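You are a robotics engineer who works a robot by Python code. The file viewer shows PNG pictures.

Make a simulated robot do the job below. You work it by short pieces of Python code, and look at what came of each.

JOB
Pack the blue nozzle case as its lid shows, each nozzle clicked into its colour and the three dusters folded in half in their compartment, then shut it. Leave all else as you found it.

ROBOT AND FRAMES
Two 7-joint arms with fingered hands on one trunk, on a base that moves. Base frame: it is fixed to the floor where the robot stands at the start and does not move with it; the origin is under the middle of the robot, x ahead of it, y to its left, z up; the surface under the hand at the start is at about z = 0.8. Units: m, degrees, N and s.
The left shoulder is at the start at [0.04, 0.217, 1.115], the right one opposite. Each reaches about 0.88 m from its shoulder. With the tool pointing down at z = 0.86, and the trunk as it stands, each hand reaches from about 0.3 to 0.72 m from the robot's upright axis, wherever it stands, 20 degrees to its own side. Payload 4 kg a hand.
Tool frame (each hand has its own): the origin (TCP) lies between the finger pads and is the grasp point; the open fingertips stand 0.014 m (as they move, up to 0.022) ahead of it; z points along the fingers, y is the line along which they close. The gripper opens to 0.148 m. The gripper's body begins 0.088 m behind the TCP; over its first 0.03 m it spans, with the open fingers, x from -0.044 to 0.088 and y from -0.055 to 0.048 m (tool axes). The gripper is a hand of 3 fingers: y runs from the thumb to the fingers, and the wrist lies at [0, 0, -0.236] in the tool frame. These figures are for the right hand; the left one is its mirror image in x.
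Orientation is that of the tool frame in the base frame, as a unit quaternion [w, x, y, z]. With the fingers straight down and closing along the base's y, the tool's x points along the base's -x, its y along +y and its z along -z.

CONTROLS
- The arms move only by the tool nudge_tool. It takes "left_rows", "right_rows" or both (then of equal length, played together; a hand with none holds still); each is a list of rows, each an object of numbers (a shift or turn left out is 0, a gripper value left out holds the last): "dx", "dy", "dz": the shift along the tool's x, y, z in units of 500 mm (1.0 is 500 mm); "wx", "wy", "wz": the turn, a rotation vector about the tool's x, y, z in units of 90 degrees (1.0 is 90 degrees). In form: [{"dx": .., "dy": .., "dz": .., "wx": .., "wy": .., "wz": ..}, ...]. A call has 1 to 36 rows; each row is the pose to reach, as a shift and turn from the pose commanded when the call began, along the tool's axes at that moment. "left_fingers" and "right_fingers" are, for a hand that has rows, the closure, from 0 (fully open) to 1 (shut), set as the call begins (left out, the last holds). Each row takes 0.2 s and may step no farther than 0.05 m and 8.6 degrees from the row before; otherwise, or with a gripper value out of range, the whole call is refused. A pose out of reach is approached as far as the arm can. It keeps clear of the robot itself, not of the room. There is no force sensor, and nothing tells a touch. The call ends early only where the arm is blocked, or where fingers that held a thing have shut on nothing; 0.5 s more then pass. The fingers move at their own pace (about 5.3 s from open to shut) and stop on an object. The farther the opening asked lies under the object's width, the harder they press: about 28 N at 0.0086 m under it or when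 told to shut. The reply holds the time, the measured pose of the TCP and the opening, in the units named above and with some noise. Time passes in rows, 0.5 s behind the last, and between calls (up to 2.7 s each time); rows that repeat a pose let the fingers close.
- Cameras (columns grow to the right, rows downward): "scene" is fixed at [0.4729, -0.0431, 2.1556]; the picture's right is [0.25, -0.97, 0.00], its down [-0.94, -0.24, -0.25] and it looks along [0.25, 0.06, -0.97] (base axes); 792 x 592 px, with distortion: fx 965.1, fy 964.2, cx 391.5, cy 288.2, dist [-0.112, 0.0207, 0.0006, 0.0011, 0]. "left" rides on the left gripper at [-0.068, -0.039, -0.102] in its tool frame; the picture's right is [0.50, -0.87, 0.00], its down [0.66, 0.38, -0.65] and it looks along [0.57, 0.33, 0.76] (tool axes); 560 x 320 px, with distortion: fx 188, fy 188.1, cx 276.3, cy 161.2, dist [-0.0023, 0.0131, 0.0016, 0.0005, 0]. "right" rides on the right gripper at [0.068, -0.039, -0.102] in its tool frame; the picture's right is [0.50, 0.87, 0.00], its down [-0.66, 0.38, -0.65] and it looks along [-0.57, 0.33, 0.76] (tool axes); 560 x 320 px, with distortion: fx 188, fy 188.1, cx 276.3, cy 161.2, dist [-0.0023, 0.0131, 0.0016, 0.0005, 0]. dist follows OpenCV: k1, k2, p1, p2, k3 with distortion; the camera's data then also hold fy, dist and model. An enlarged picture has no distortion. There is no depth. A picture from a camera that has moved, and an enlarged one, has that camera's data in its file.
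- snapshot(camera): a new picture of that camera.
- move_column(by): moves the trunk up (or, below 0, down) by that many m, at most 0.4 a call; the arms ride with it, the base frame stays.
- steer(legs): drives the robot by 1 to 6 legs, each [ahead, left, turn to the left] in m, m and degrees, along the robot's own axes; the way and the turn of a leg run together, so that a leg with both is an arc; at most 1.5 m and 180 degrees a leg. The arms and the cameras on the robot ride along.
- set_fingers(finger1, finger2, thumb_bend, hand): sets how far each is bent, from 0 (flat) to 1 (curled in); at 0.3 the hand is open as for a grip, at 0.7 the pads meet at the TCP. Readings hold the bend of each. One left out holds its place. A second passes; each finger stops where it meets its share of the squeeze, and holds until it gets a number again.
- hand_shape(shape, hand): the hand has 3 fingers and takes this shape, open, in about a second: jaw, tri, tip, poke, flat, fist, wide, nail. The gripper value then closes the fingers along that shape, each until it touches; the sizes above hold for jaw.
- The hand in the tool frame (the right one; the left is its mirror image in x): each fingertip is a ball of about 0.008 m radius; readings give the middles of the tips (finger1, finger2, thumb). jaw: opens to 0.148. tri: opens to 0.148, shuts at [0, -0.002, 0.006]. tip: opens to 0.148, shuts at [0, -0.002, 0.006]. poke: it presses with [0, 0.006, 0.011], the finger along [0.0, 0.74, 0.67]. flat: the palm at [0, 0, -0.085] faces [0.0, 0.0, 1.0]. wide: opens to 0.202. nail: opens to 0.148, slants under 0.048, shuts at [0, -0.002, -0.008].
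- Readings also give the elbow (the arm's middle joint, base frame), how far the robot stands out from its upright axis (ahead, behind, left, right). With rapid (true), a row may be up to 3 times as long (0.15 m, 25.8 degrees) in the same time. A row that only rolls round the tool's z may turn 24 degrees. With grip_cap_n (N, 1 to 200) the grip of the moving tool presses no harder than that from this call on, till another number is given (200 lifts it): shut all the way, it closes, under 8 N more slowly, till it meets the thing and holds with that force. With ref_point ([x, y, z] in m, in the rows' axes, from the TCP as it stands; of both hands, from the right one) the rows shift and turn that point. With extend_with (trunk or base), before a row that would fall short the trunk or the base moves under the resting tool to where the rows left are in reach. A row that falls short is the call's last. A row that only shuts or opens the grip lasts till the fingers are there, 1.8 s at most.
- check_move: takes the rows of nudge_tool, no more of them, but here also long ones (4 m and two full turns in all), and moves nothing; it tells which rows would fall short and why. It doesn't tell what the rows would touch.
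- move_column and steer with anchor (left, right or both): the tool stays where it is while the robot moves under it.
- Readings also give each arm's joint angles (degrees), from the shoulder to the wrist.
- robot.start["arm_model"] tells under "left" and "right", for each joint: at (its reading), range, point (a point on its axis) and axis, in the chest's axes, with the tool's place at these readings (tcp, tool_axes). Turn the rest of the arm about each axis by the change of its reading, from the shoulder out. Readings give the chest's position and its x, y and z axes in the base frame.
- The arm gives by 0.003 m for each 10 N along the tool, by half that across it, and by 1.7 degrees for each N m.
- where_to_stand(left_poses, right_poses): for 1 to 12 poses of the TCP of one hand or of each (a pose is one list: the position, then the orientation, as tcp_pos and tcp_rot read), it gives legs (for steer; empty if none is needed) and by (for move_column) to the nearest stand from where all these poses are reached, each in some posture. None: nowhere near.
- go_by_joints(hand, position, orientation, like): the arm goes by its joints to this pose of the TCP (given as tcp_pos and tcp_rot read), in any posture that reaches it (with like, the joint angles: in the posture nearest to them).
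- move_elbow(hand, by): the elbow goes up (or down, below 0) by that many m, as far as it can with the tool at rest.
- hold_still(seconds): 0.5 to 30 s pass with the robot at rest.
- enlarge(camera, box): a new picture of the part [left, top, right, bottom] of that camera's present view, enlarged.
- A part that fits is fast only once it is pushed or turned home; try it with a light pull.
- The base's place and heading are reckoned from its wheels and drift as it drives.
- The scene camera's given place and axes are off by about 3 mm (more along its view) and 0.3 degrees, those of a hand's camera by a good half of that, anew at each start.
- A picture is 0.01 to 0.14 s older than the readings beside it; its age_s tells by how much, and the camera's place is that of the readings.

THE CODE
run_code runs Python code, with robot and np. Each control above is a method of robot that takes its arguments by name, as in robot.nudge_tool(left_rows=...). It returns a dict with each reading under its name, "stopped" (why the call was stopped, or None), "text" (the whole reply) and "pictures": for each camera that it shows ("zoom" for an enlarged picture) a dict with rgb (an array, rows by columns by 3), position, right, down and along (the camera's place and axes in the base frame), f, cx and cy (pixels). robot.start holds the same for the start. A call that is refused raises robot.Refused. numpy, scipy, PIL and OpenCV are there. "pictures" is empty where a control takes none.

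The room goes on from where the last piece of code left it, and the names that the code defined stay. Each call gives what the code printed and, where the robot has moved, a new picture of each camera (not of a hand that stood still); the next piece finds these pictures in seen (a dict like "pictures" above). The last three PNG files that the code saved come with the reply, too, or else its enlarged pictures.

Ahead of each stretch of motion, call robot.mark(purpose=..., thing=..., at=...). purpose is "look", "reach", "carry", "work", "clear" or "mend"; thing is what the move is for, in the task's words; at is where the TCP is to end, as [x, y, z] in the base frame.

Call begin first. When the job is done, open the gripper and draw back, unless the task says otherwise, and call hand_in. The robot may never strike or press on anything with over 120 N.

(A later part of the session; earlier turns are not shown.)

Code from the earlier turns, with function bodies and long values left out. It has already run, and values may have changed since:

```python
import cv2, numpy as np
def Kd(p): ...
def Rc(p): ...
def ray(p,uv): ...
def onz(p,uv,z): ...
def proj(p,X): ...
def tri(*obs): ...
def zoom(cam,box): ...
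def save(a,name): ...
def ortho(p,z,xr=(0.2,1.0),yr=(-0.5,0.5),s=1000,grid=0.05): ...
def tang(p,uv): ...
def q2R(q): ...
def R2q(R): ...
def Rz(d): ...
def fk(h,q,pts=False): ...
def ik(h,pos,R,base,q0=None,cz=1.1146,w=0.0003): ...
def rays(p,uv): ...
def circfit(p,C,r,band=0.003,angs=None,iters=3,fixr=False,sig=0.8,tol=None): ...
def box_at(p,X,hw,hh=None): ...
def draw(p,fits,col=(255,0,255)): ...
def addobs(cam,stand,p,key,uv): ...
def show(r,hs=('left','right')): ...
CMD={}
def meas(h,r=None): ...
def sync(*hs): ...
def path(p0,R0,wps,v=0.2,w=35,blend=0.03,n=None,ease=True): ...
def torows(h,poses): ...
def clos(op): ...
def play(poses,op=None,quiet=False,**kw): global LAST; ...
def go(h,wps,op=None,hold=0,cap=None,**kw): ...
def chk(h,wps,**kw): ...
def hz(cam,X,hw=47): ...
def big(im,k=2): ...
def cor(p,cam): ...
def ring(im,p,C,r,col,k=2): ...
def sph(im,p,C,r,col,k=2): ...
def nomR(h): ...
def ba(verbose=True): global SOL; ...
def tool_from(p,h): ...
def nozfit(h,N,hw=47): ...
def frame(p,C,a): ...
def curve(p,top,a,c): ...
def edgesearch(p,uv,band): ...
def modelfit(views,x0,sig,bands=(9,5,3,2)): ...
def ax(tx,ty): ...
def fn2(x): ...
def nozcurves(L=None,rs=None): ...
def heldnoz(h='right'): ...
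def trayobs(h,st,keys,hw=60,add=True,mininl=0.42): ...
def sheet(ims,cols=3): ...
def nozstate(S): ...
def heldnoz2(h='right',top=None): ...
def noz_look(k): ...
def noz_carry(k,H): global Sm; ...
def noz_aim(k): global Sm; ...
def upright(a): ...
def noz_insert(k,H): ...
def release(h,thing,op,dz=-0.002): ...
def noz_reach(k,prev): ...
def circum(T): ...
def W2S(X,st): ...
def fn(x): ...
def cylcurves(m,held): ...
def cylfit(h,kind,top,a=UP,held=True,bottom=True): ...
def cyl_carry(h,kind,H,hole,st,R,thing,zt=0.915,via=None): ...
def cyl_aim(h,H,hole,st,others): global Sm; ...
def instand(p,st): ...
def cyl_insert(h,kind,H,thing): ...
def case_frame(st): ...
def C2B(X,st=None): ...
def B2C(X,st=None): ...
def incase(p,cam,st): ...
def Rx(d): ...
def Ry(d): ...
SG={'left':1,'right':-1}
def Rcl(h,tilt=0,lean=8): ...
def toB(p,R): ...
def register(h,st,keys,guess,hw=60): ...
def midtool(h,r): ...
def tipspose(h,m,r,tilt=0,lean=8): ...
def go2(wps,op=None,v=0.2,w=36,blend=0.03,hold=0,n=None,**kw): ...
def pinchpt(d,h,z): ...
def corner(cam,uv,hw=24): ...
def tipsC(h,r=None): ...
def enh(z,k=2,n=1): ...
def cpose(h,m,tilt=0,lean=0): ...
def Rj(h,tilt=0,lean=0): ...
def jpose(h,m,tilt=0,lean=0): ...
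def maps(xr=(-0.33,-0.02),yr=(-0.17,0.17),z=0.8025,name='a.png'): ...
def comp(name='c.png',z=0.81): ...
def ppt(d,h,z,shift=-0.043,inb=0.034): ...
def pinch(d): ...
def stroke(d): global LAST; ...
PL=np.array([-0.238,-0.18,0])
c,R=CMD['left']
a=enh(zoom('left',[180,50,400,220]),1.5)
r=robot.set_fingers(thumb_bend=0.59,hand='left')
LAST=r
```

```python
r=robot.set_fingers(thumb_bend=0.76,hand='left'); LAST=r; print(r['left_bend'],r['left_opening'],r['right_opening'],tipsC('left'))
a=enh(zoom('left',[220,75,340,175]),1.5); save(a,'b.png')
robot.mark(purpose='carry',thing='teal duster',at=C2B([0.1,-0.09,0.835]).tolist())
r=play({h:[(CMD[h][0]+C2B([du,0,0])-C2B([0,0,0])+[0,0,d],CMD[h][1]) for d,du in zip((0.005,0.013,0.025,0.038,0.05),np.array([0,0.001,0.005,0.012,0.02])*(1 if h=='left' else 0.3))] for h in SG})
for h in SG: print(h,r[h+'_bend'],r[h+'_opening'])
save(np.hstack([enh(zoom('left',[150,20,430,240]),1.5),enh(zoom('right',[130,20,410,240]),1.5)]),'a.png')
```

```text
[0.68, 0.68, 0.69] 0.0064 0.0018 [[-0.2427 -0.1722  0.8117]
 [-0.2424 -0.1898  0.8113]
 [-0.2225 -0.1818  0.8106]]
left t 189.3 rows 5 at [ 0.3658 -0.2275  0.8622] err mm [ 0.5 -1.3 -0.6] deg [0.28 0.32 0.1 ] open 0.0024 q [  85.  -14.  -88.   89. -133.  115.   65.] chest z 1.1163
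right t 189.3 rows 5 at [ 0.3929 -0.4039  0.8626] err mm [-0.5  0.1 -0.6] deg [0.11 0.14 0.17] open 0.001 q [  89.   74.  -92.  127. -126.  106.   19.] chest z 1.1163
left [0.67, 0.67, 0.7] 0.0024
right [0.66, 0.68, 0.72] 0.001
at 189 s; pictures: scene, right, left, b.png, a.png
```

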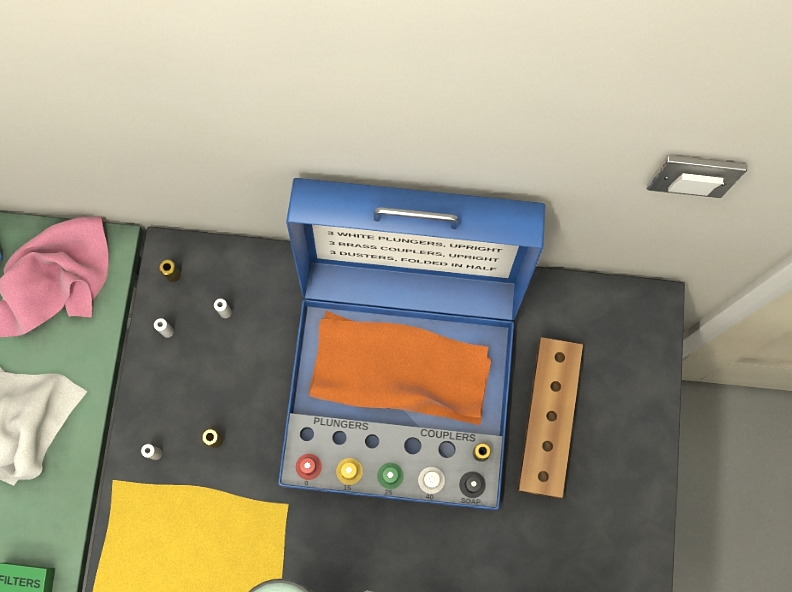

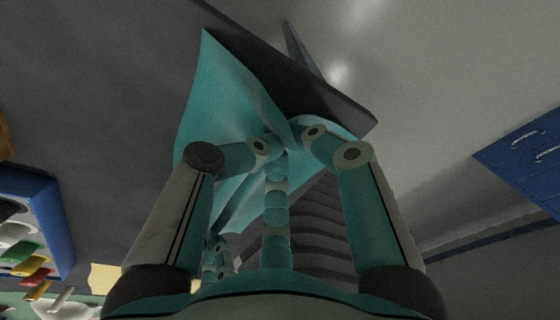

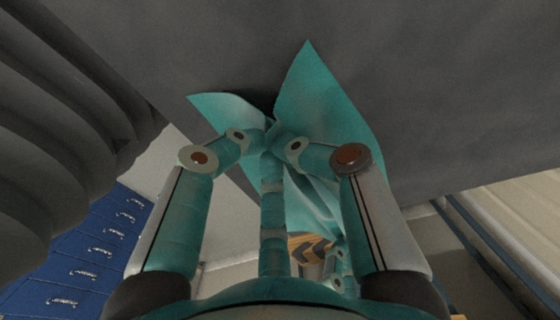

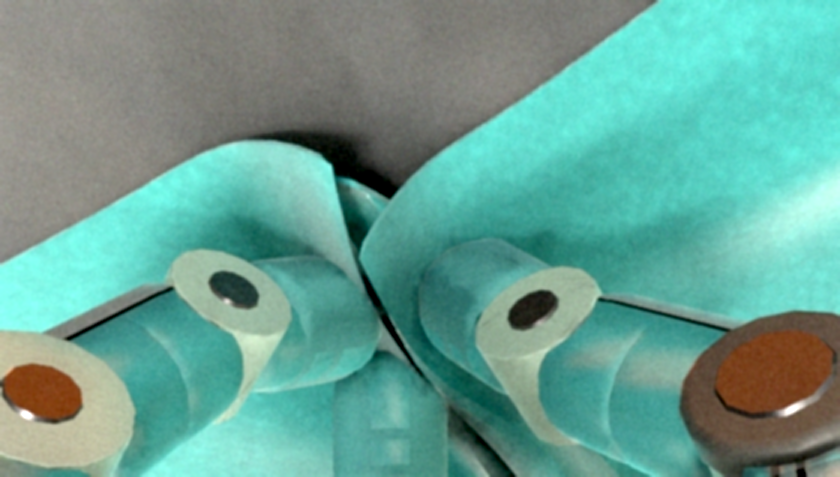

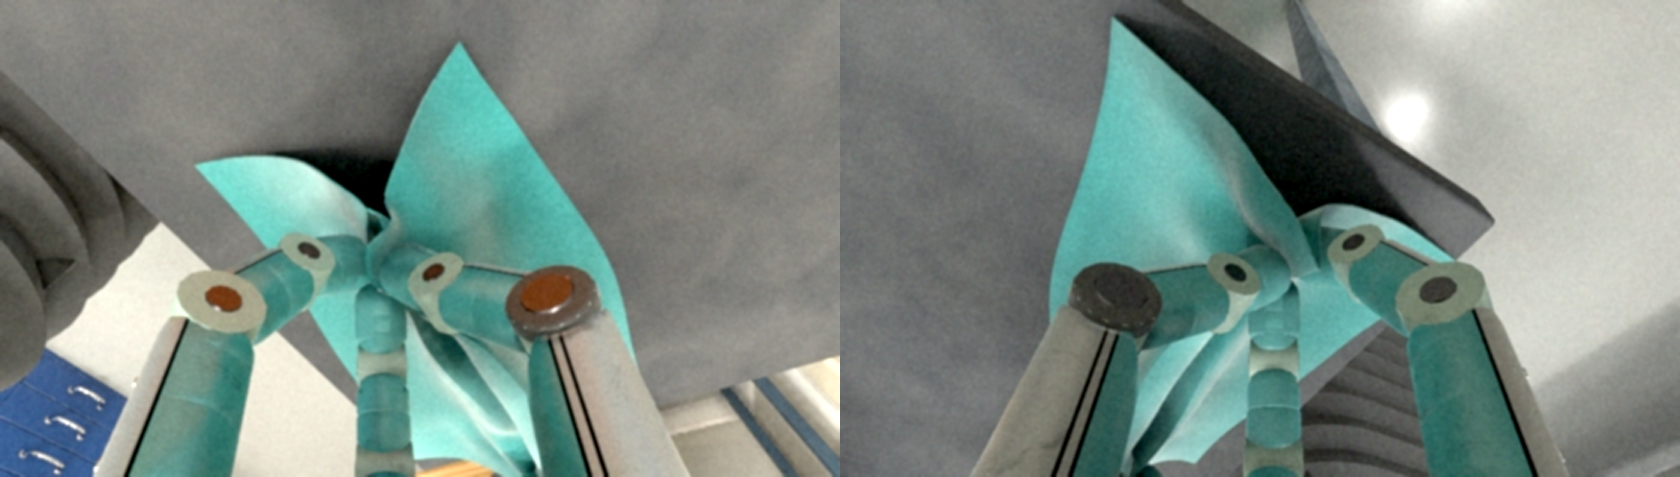

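```python
def carry(d,vc,half,uend=0.205):
    W={h:[jpose(h,[-0.205,vc+SG[h]*half,0.93],2),jpose(h,[-0.15,vc*0.85+SG[h]*half,0.985],7),jpose(h,[0.10,vc*0.08+SG[h]*half,0.988],26),jpose(h,[0.185,SG[h]*half,0.975],32),jpose(h,[uend,SG[h]*half,0.95],33)] for h in SG}
    n=max(len(path(*CMD[h],W[h],v=0.15)) for h in SG)
    t=robot.check_move(**{h+'_rows':torows(h,path(*CMD[h],W[h],v=0.15,n=n)) for h in SG})['text']; print(t[:200])
    if 'every row' in t:
        r=go2(W,v=0.15)
        for h in SG: print(h,r[h+'_bend'],r[h+'_opening'],tipsC(h).mean(0))
        zL=zoom('left',[180,60,340,180]); zR=zoom('right',[220,55,380,175]); zS=zoom('scene',[290,255,530,365])
        save(np.hstack([enh(zL,1.5),enh(zR,1.5)]),'a.png'); save(big(zS['rgb'],1.6),'b.png')
carry('teal',-0.2705,0.0905)
```

```text
every row is in reach
left fingertips at the last pose, as now bent (base frame): [[0.738, 0.108, 0.943], [0.74, 0.09, 0.943], [0.749, 0.1, 0.954]]
right fingertips at the last pose, as now bent (base
left t 195.2 rows 23 at [0.7438 0.1    0.9535] err mm [ 0.6 -0.1 -1.5] deg [ 0.41  0.17 -0.02] open 0.0023 q [  92.    8.  -85.   44. -137.   82.   16.] chest z 1.1161
right t 195.2 rows 23 at [ 0.7681 -0.0783  0.955 ] err mm [-0.4  0.8 -0. ] deg [-0.14 -0.21  0.23] open 0.001 q [  92.    7.  -84.   45. -138.   82.   17.] chest z 1.1161
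left [0.67, 0.67, 0.7] 0.0023 [0.2016 0.09   0.9465]
right [0.66, 0.68, 0.72] 0.001 [ 0.2009 -0.0902  0.9487]
at 195 s; pictures: scene, right, left, a.png, b.png
```

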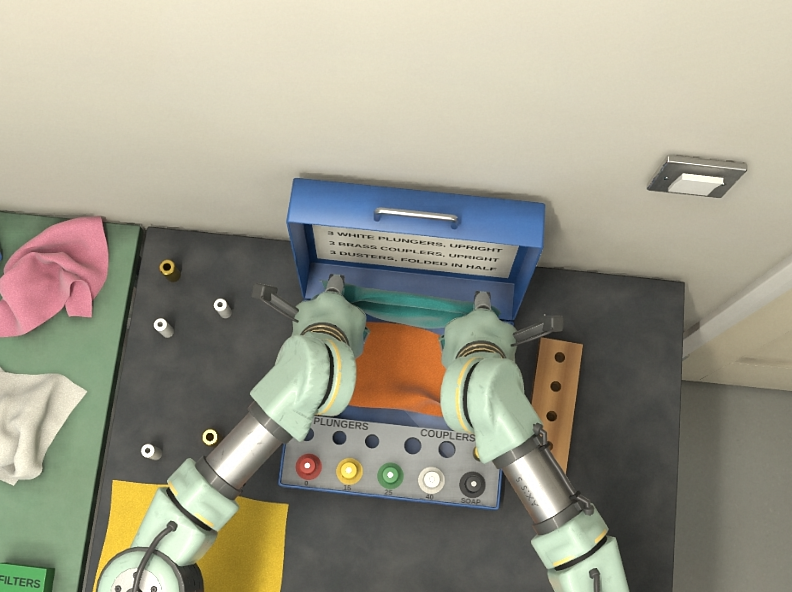

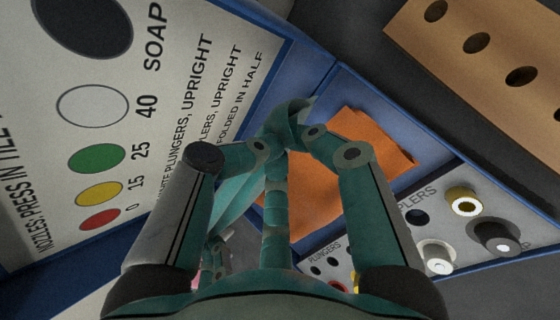

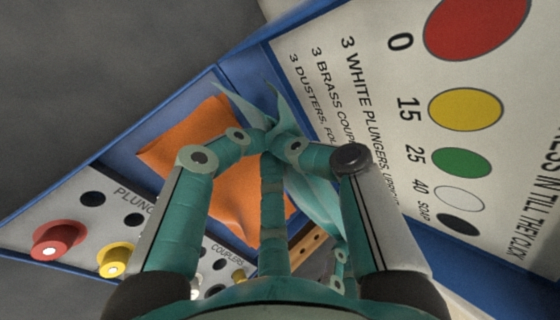

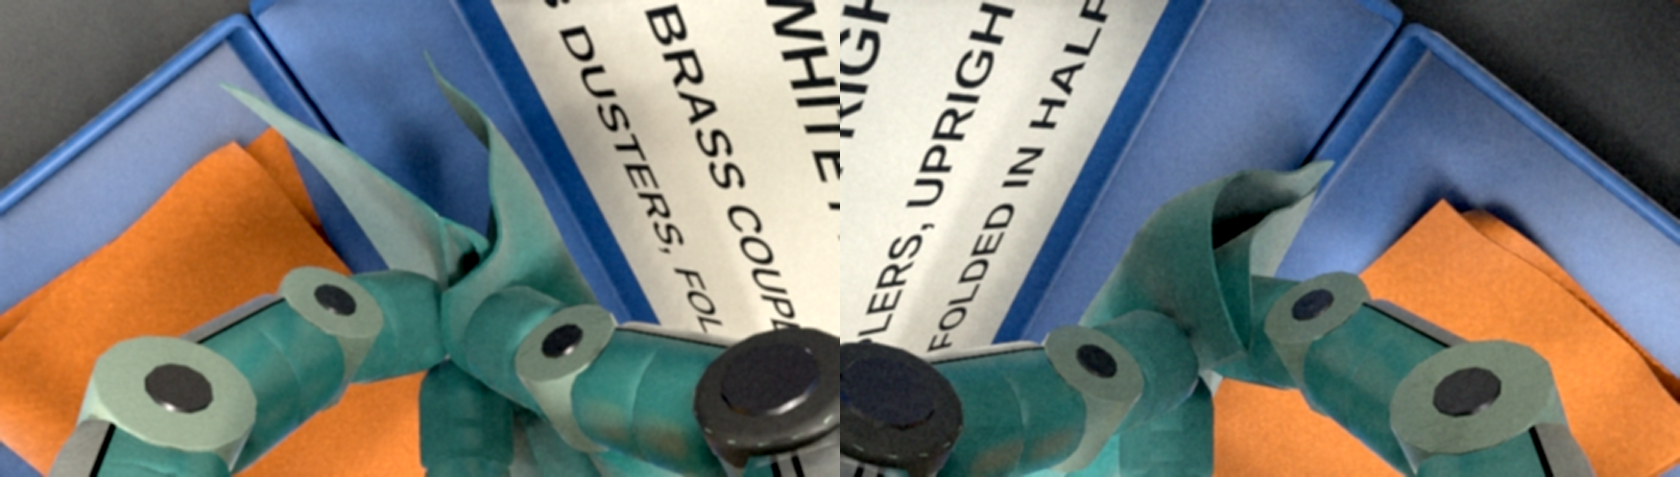

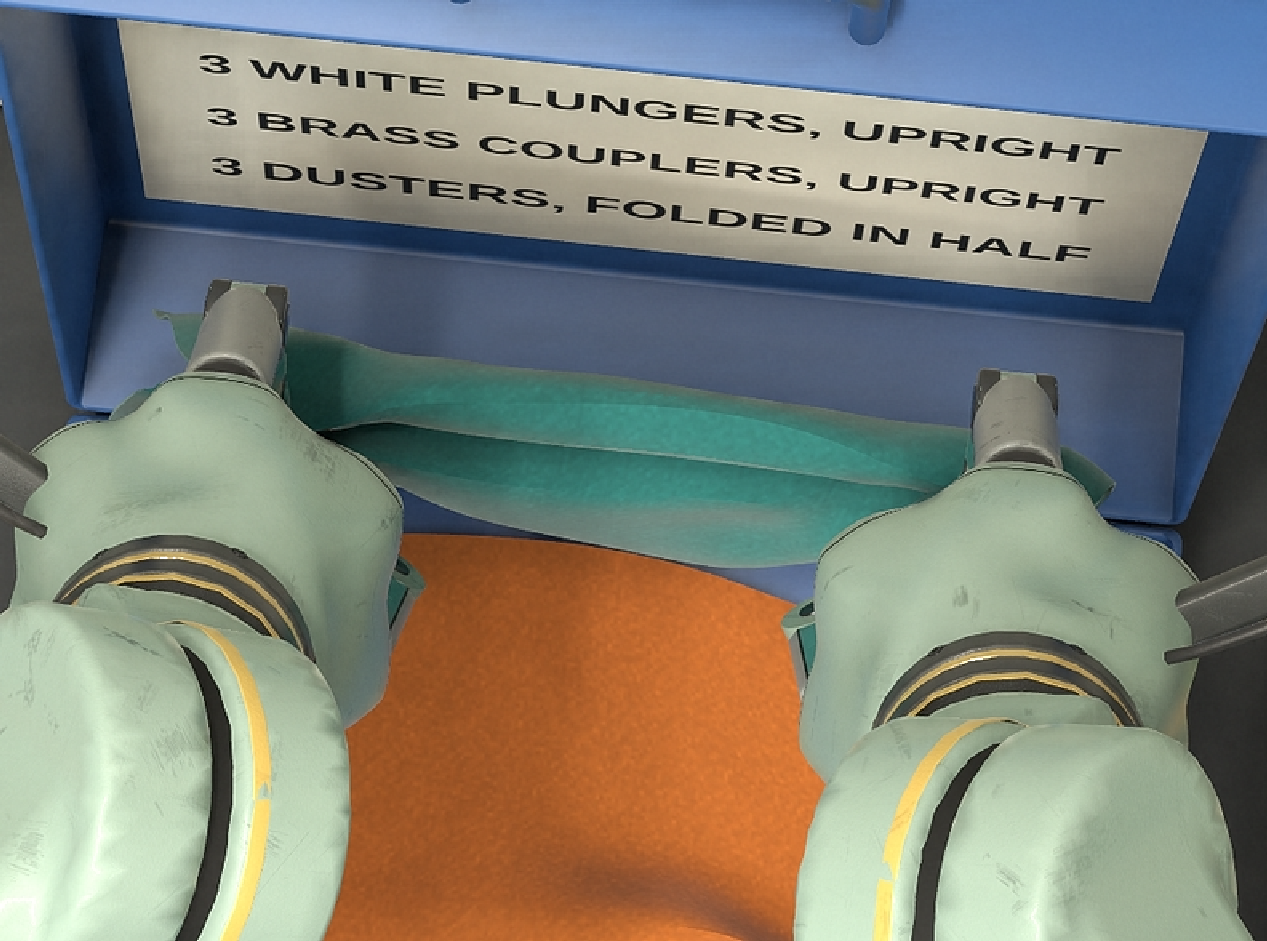

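```python
l=robot.snapshot(camera='left')['pictures']['left']; s=robot.snapshot(camera='right')['pictures']['right']
for h,p,uvs in [('left',l,[(213,82),(263,76)]),('right',s,[(318,96)])]:
    for uv in uvs: print(h,uv,[onz(incase(p,h,2),uv,z_) for z_ in (0.84,0.85,0.86,0.87)])
zS=zoom('scene',[290,255,530,365]); print('far-left corner',tri((incase(zS,'scene',0),(156/1.6,311/1.6)),(incase(zoom('left',[180,60,340,180]),'left',2),(428/1.5,50/1.5))))
VV={'left':0.084,'right':-0.097}
robot.mark(purpose='work',thing='teal duster',at=C2B([0.11,-0.097,0.84]).tolist())
r=go2({h:[jpose(h,[u,VV[h],z_],t) for u,z_,t in [(0.214,0.932,35),(0.209,0.913,34),(0.187,0.903,30),(0.164,0.886,25),(0.139,0.862,21)]] for h in SG},v=0.07,blend=0.008)
for h in SG: print(h,tipsC(h).mean(0))
save(np.hstack([enh(zoom('left',[200,20,380,160]),1.5),enh(zoom('right',[180,20,360,160]),1.5)]),'a.png'); comp()
```

```text
left (213, 82) [array([0.2152, 0.1363, 0.84  ]), array([0.2136, 0.1373, 0.85  ]), array([0.212 , 0.1383, 0.86  ]), array([0.2104, 0.1393, 0.87  ])]
left (263, 76) [array([0.2664, 0.1089, 0.84  ]), array([0.2626, 0.1111, 0.85  ]), array([0.2587, 0.1133, 0.86  ]), array([0.2548, 0.1156, 0.87  ])]
right (318, 96) [array([ 0.2237, -0.1102,  0.84  ]), array([ 0.2217, -0.1124,  0.85  ]), array([ 0.2196, -0.1146,  0.86  ]), array([ 0.2175, -0.1168,  0.87  ])]
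far-left corner (array([0.2465, 0.1233, 0.8927]), [0.0003, 0.0003])
left t 198.5 rows 12 at [0.68   0.0849 0.8665] err mm [ 0.1  0.2 -1.1] deg [-0.03  0.43 -0.02] open 0.0019 q [  87.   11.  -88.   55. -134.   88.   20.] chest z 1.1161
right t 198.5 rows 12 at [ 0.7044 -0.0948  0.8678] err mm [-0.7 -0.2  0.2] deg [-0.03  0.08  0.15] open 0.001 q [  86.   12.  -87.   56. -135.   89.   20.] chest z 1.1161
left [0.1346 0.0845 0.8603]
right [ 0.134  -0.0973  0.8613]
at 199 s; pictures: scene, right, left, a.png, c.png
```

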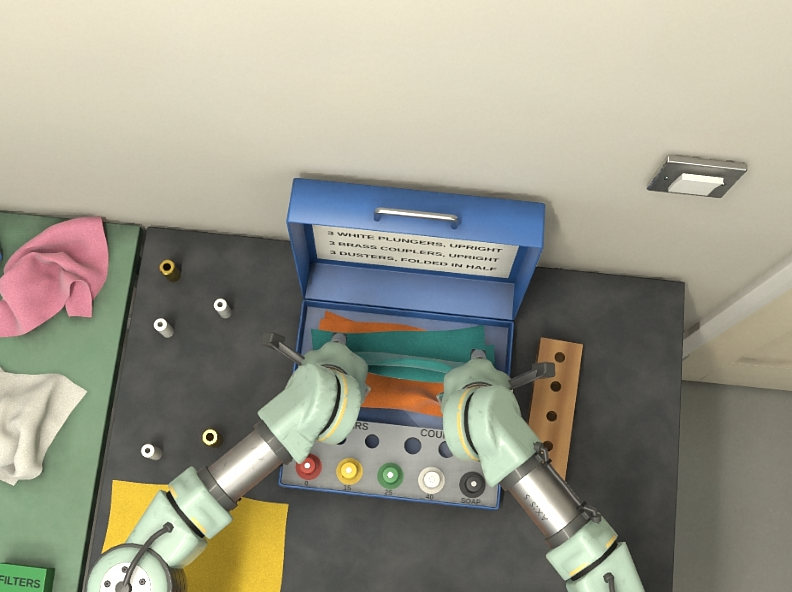

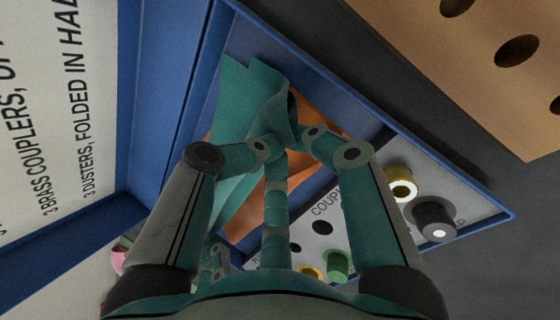

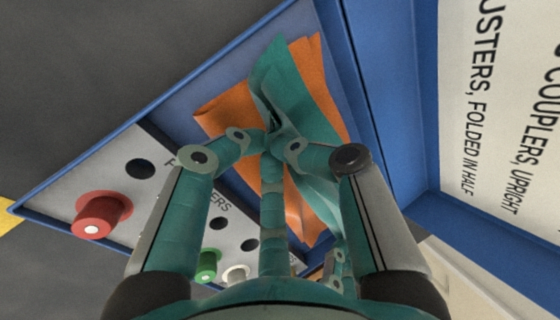

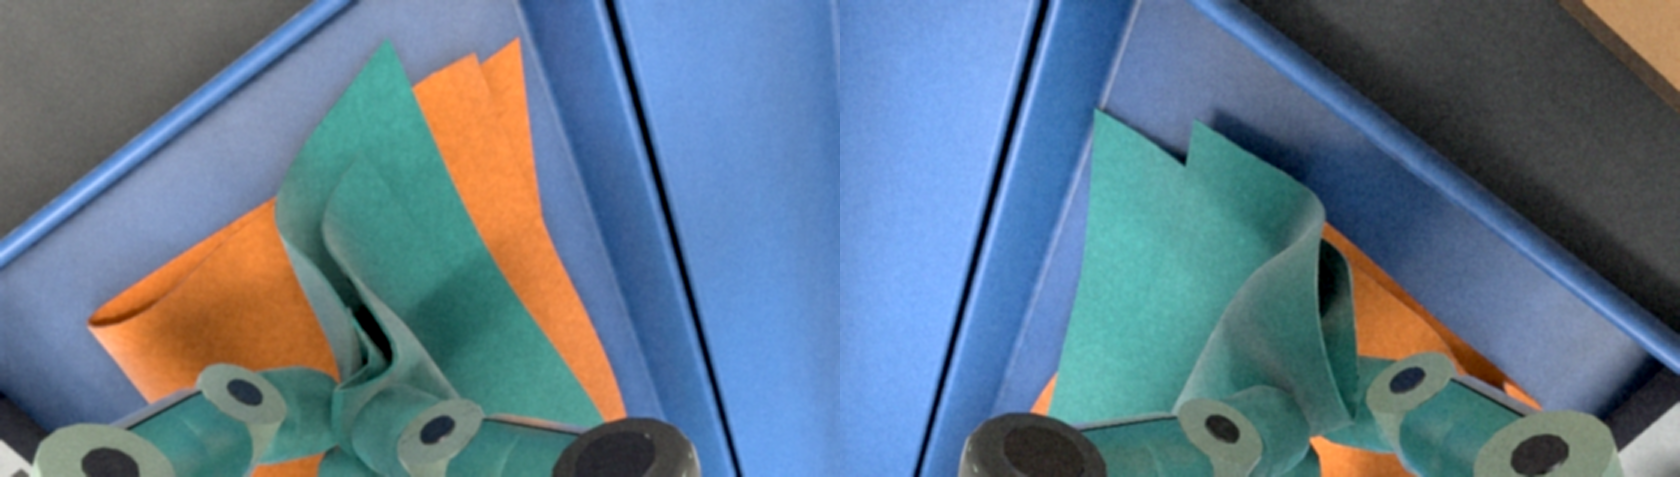

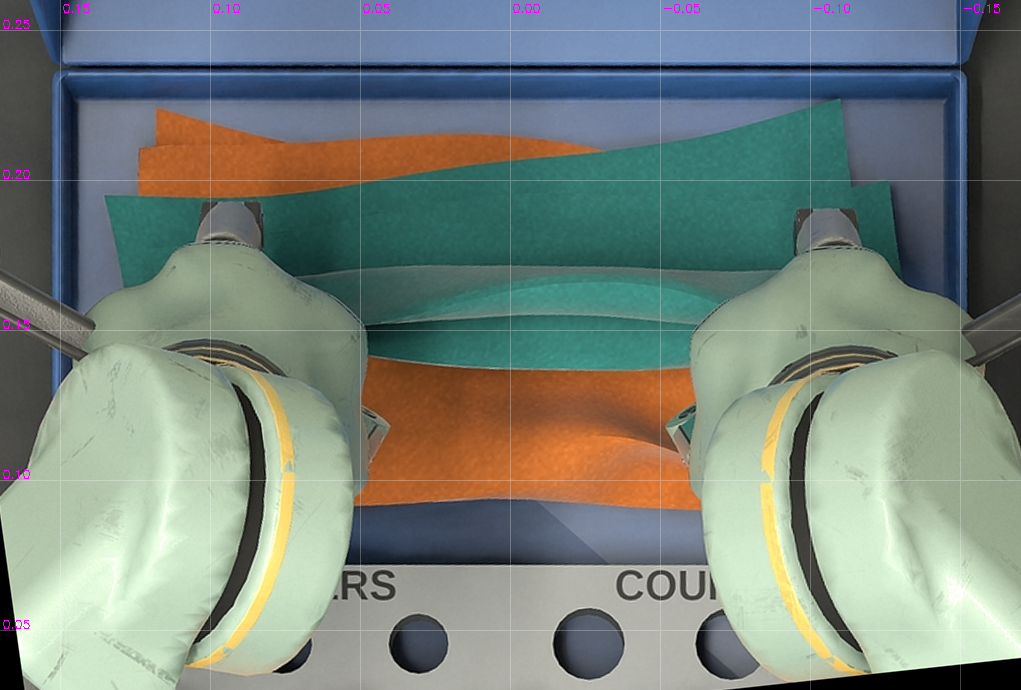

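```python
r=go2({'left':[jpose('left',[u,VV['left'],z_],t) for u,z_,t in [(0.119,0.843,16),(0.106,0.827,12)]],'right':[jpose('right',[u,VV['right'],z_],t) for u,z_,t in [(0.121,0.845,16),(0.109,0.830,12)]]},v=0.06,blend=0.008)
for h in SG: print(h,tipsC(h).mean(0))
robot.mark(purpose='clear',thing='teal duster',at=C2B([0.09,-0.097,0.87]).tolist())
for h in SG: r=robot.set_fingers(thumb_bend=0.3,hand=h); LAST=r; print(h,r['time_s'],r[h+'_bend'])
r=go2({h:[jpose(h,[u,VV[h],z_],t) for u,z_,t in [(0.098,0.84,12),(0.096,0.872,16)]] for h in SG},v=0.08,blend=0.01)
save(np.hstack([enh(zoom('left',[180,0,480,200]),1.5),enh(zoom('right',[80,0,380,200]),1.5)]),'a.png'); comp()
```

```text
left t 200.2 rows 6 at [0.6473 0.0802 0.8325] err mm [-0.8  0.  -0.4] deg [ 0.12  0.3  -0.01] open 0.0019 q [  85.   10.  -89.   53. -130.   93.   16.] chest z 1.1161
right t 200.2 rows 6 at [ 0.6755 -0.0984  0.836 ] err mm [-0.8  0.2  0.1] deg [ 0.13 -0.2   0.23] open 0.001 q [  85.   11.  -89.   53. -131.   93.   15.] chest z 1.1161
left [0.1007 0.0844 0.8267]
right [ 0.1039 -0.0968  0.8299]
left 201.6 [0.68, 0.69, 0.34]
right 203.0 [0.68, 0.69, 0.33]
left t 205.2 rows 5 at [0.637  0.0785 0.8774] err mm [-0.8 -0.2 -0.4] deg [0.14 0.36 0.12] open 0.0763 q [  88.   15.  -88.   65. -134.   97.   22.] chest z 1.116
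right t 205.2 rows 5 at [ 0.6621 -0.0997  0.878 ] err mm [-0.9  0.8  0.2] deg [-0.08  0.1   0.08] open 0.076 q [  87.   16.  -86.   66. -136.   98.   21.] chest z 1.116
at 205 s; pictures: scene, right, left, a.png, c.png
```

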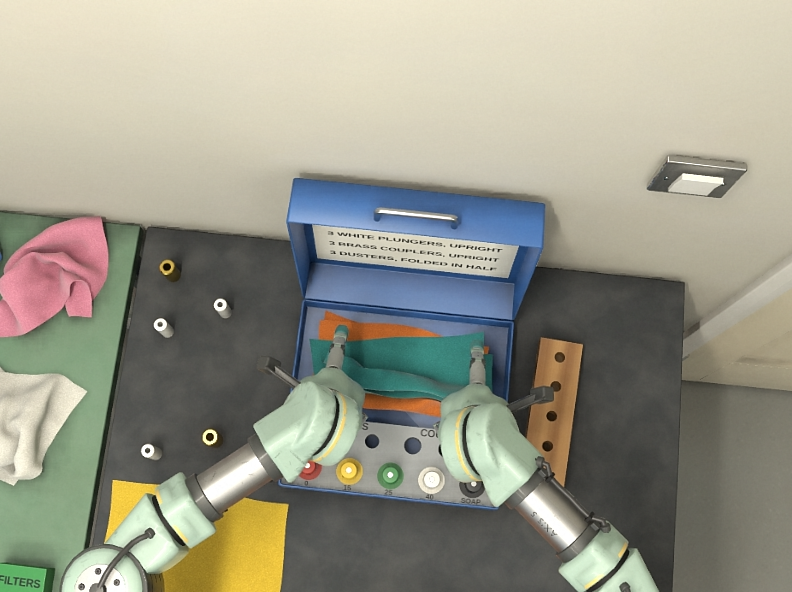

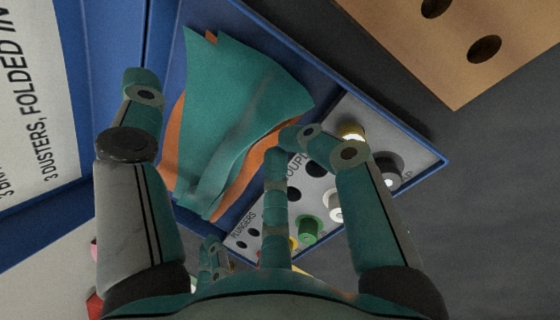

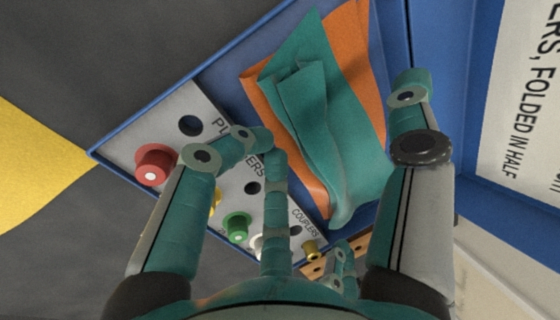

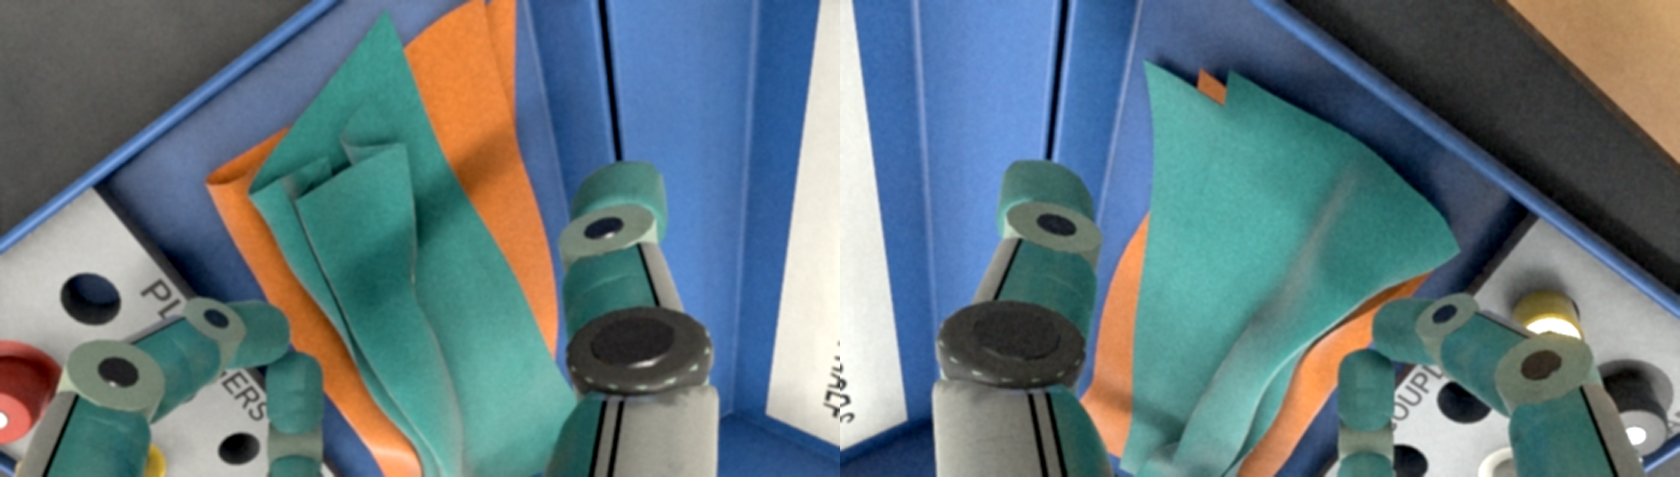

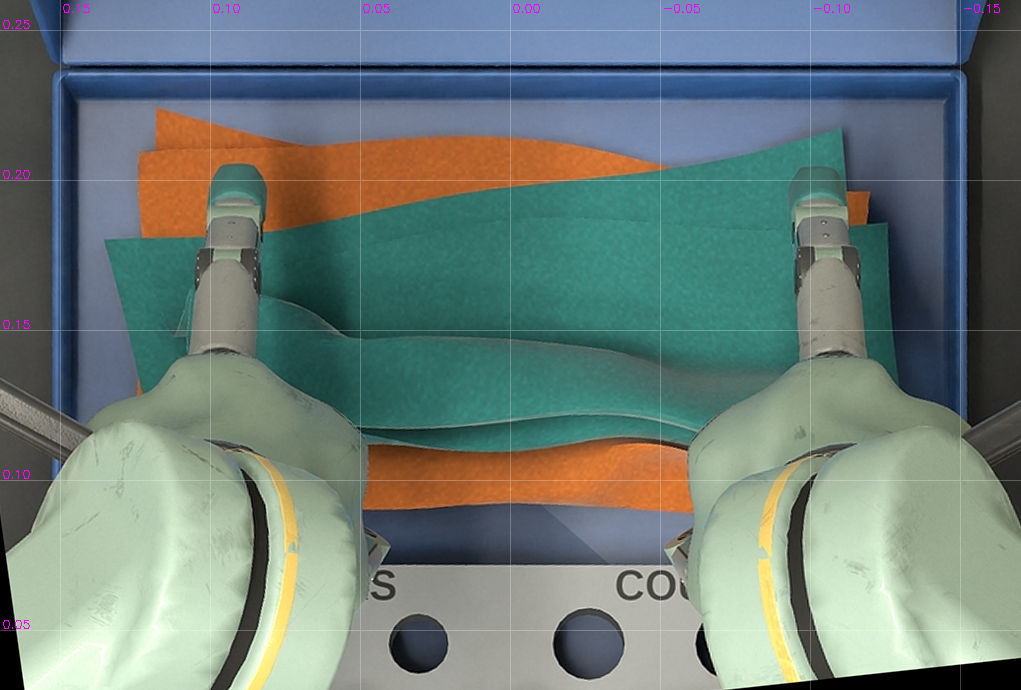

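```python
zA=zoom('left',[250,5,350,125]); save(enh(zA,2.6),'a.png'); print(zA['rgb'].shape)
zB=zoom('right',[150,150,270,240]); save(enh(zB,2),'b.png')
zC=zoom('scene',[300,315,390,385]); save(enh(zC,1.4),'c.png')
```

```text
(318, 560, 3)
at 205 s; pictures: a.png, b.png, c.png
```

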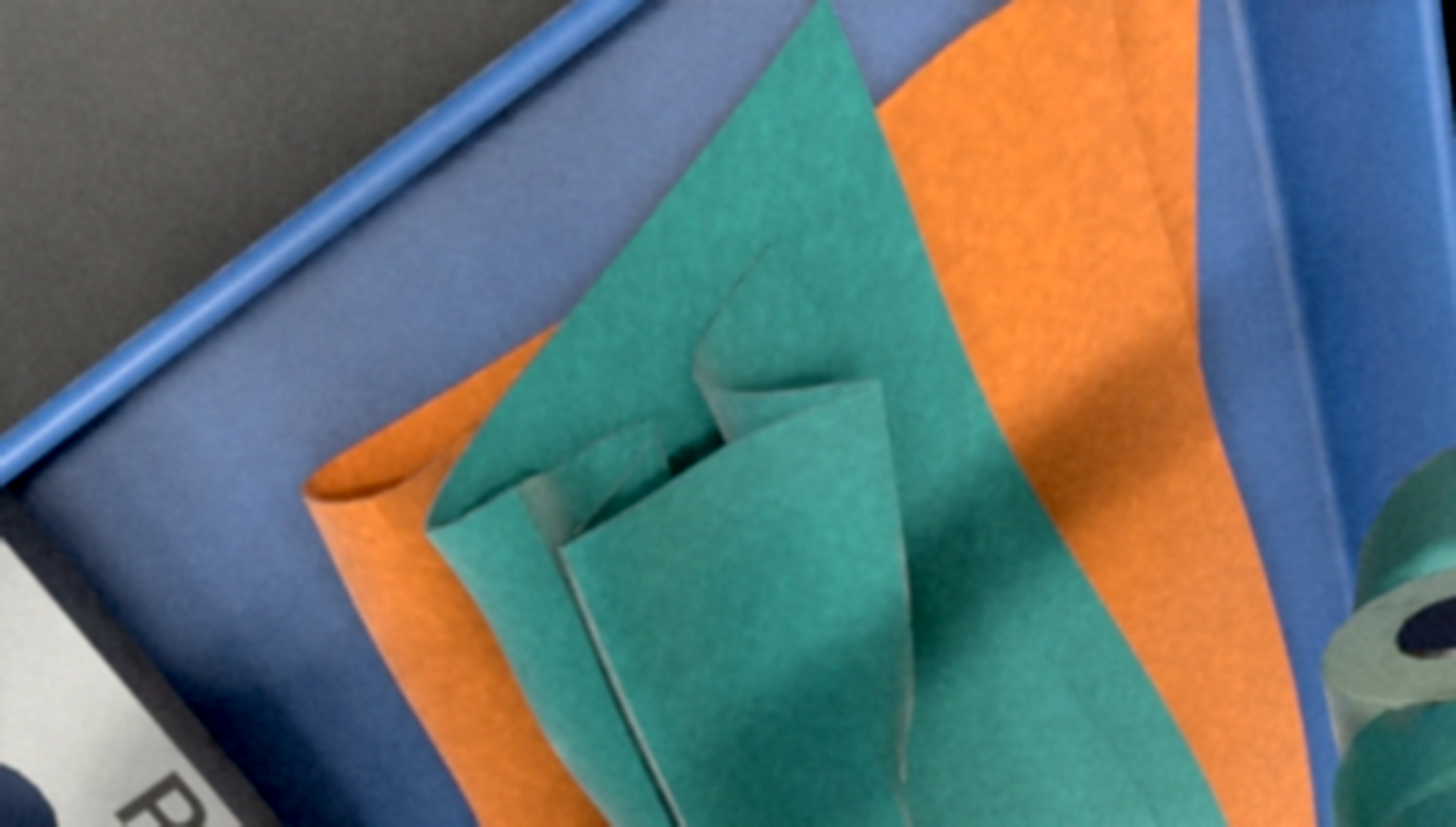

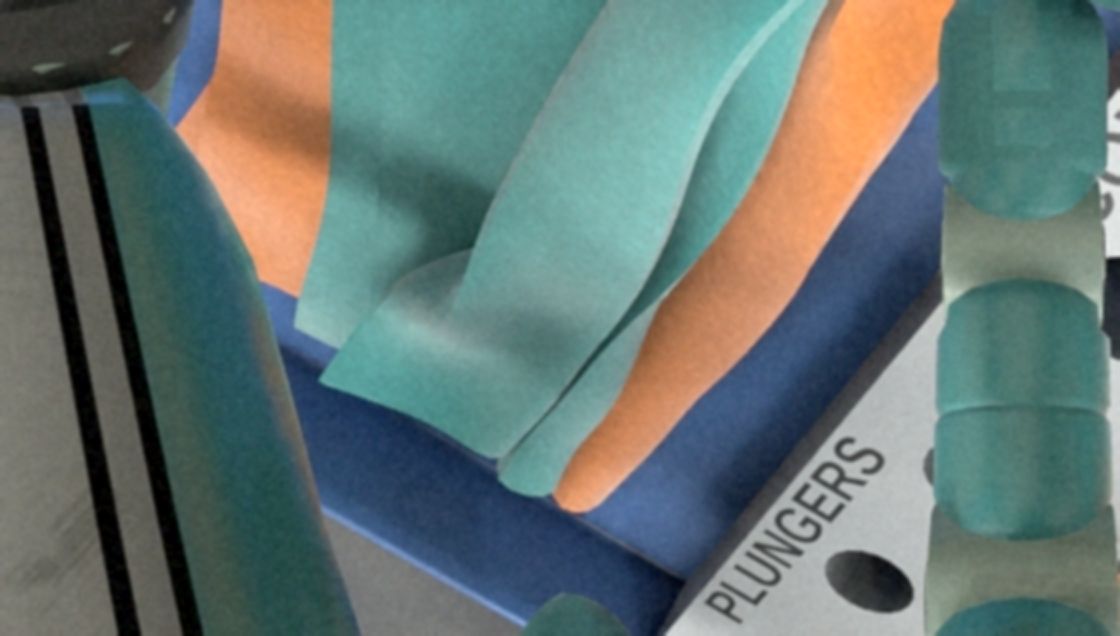

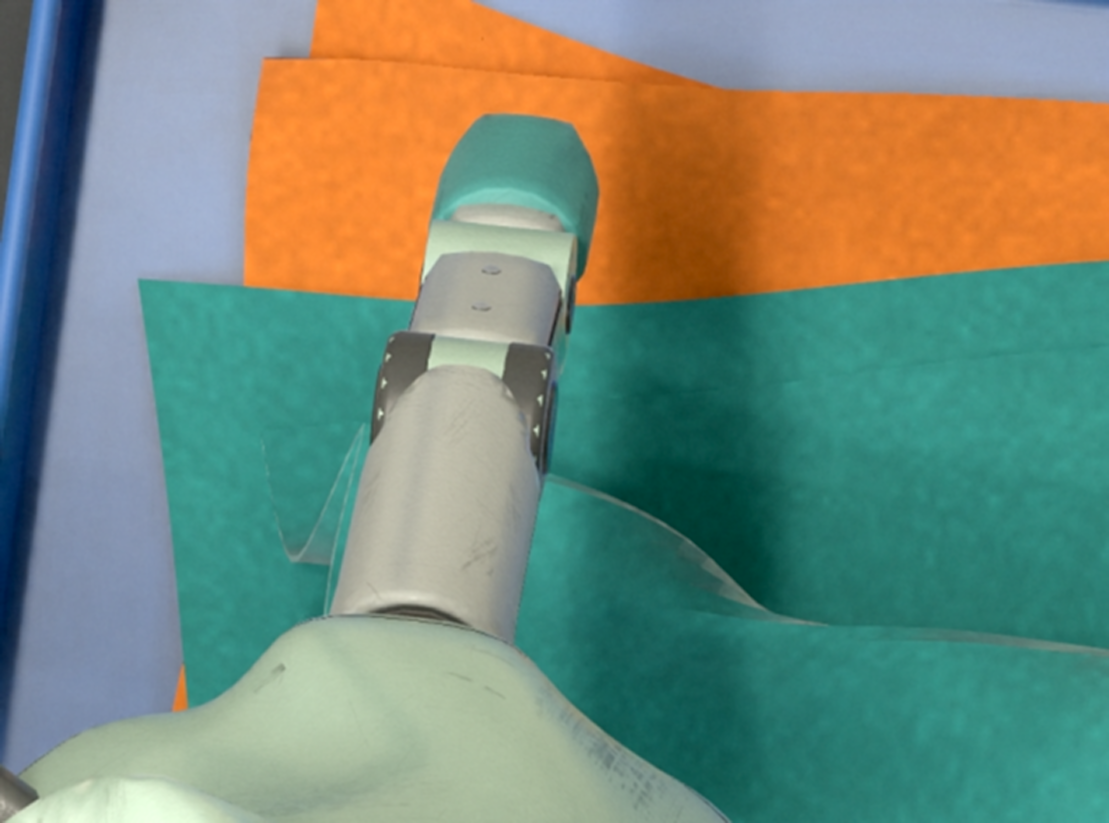

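```python
pA=incase(zA,'left',2); pB=incase(zB,'right',2); pC=incase(zC,'scene',0)
L_={'A':(825,-5),'B':(428,527),'C':(520,480),'D':(648,425),'E':(562,548),'F':(880,380),'G':(695,365),'H':(770,243)}
S_={'A':(138,278),'F':(365,425),'G':(295,560),'H':(262,440)}
R_={'A':(294,330),'F':(320,382),'E':(498,458),'B':(505,490)}
for k,uv in L_.items():
    ob=[(pA,np.array(uv)/2.6)]
    if k in S_: ob.append((pC,np.array(S_[k])/1.4))
    if k in R_: ob.append((pB,np.array(R_[k])/2))
    print(k,tri(*ob) if len(ob)>1 else [onz(pA,np.array(uv)/2.6,z_) for z_ in (0.815,0.822,0.83)])
```

```text
A (array([0.1805, 0.1354, 0.8065]), [0.0005, 0.0006, 0.0002])
B (array([0.1135, 0.117 , 0.8247]), [0.0043, 0.0043])
C [array([0.1221, 0.1133, 0.815 ]), array([0.1214, 0.1149, 0.822 ]), array([0.1205, 0.1167, 0.83  ])]
D [array([0.139 , 0.1098, 0.815 ]), array([0.1376, 0.1115, 0.822 ]), array([0.1359, 0.1135, 0.83  ])]
E (array([0.1219, 0.1065, 0.8254]), [0.0005, 0.0005])
F (array([0.1608, 0.1036, 0.8327]), [0.0001, 0.0002, 0.0002])
G (array([0.1476, 0.1118, 0.8127]), [0.0002, 0.0002])
H (array([0.1621, 0.1178, 0.8111]), [0.0002, 0.0002])
at 205 s; pictures: none, as the robot has not moved
```

```python
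zR=zoom('right',[150,20,330,230]); zL=zoom('left',[250,20,400,230]); zS=zoom('scene',[300,310,510,430])
save(np.hstack([enh(zL,1.6),enh(zR,1.6)]),'a.png')
A=dict(xr=(0.06,0.235),yr=(-0.15,0.15),s=2200)
save(np.hstack([np.vstack([ortho(incase(p,c,2),z_,**A) for p,c in [(zS,'scene'),(zL,'left'),(zR,'right')]]) for z_ in (0.818,0.830)]),'b.png')
save(enh(zS,1.6),'c.png')
```

```text
at 205 s; pictures: a.png, b.png, c.png
```

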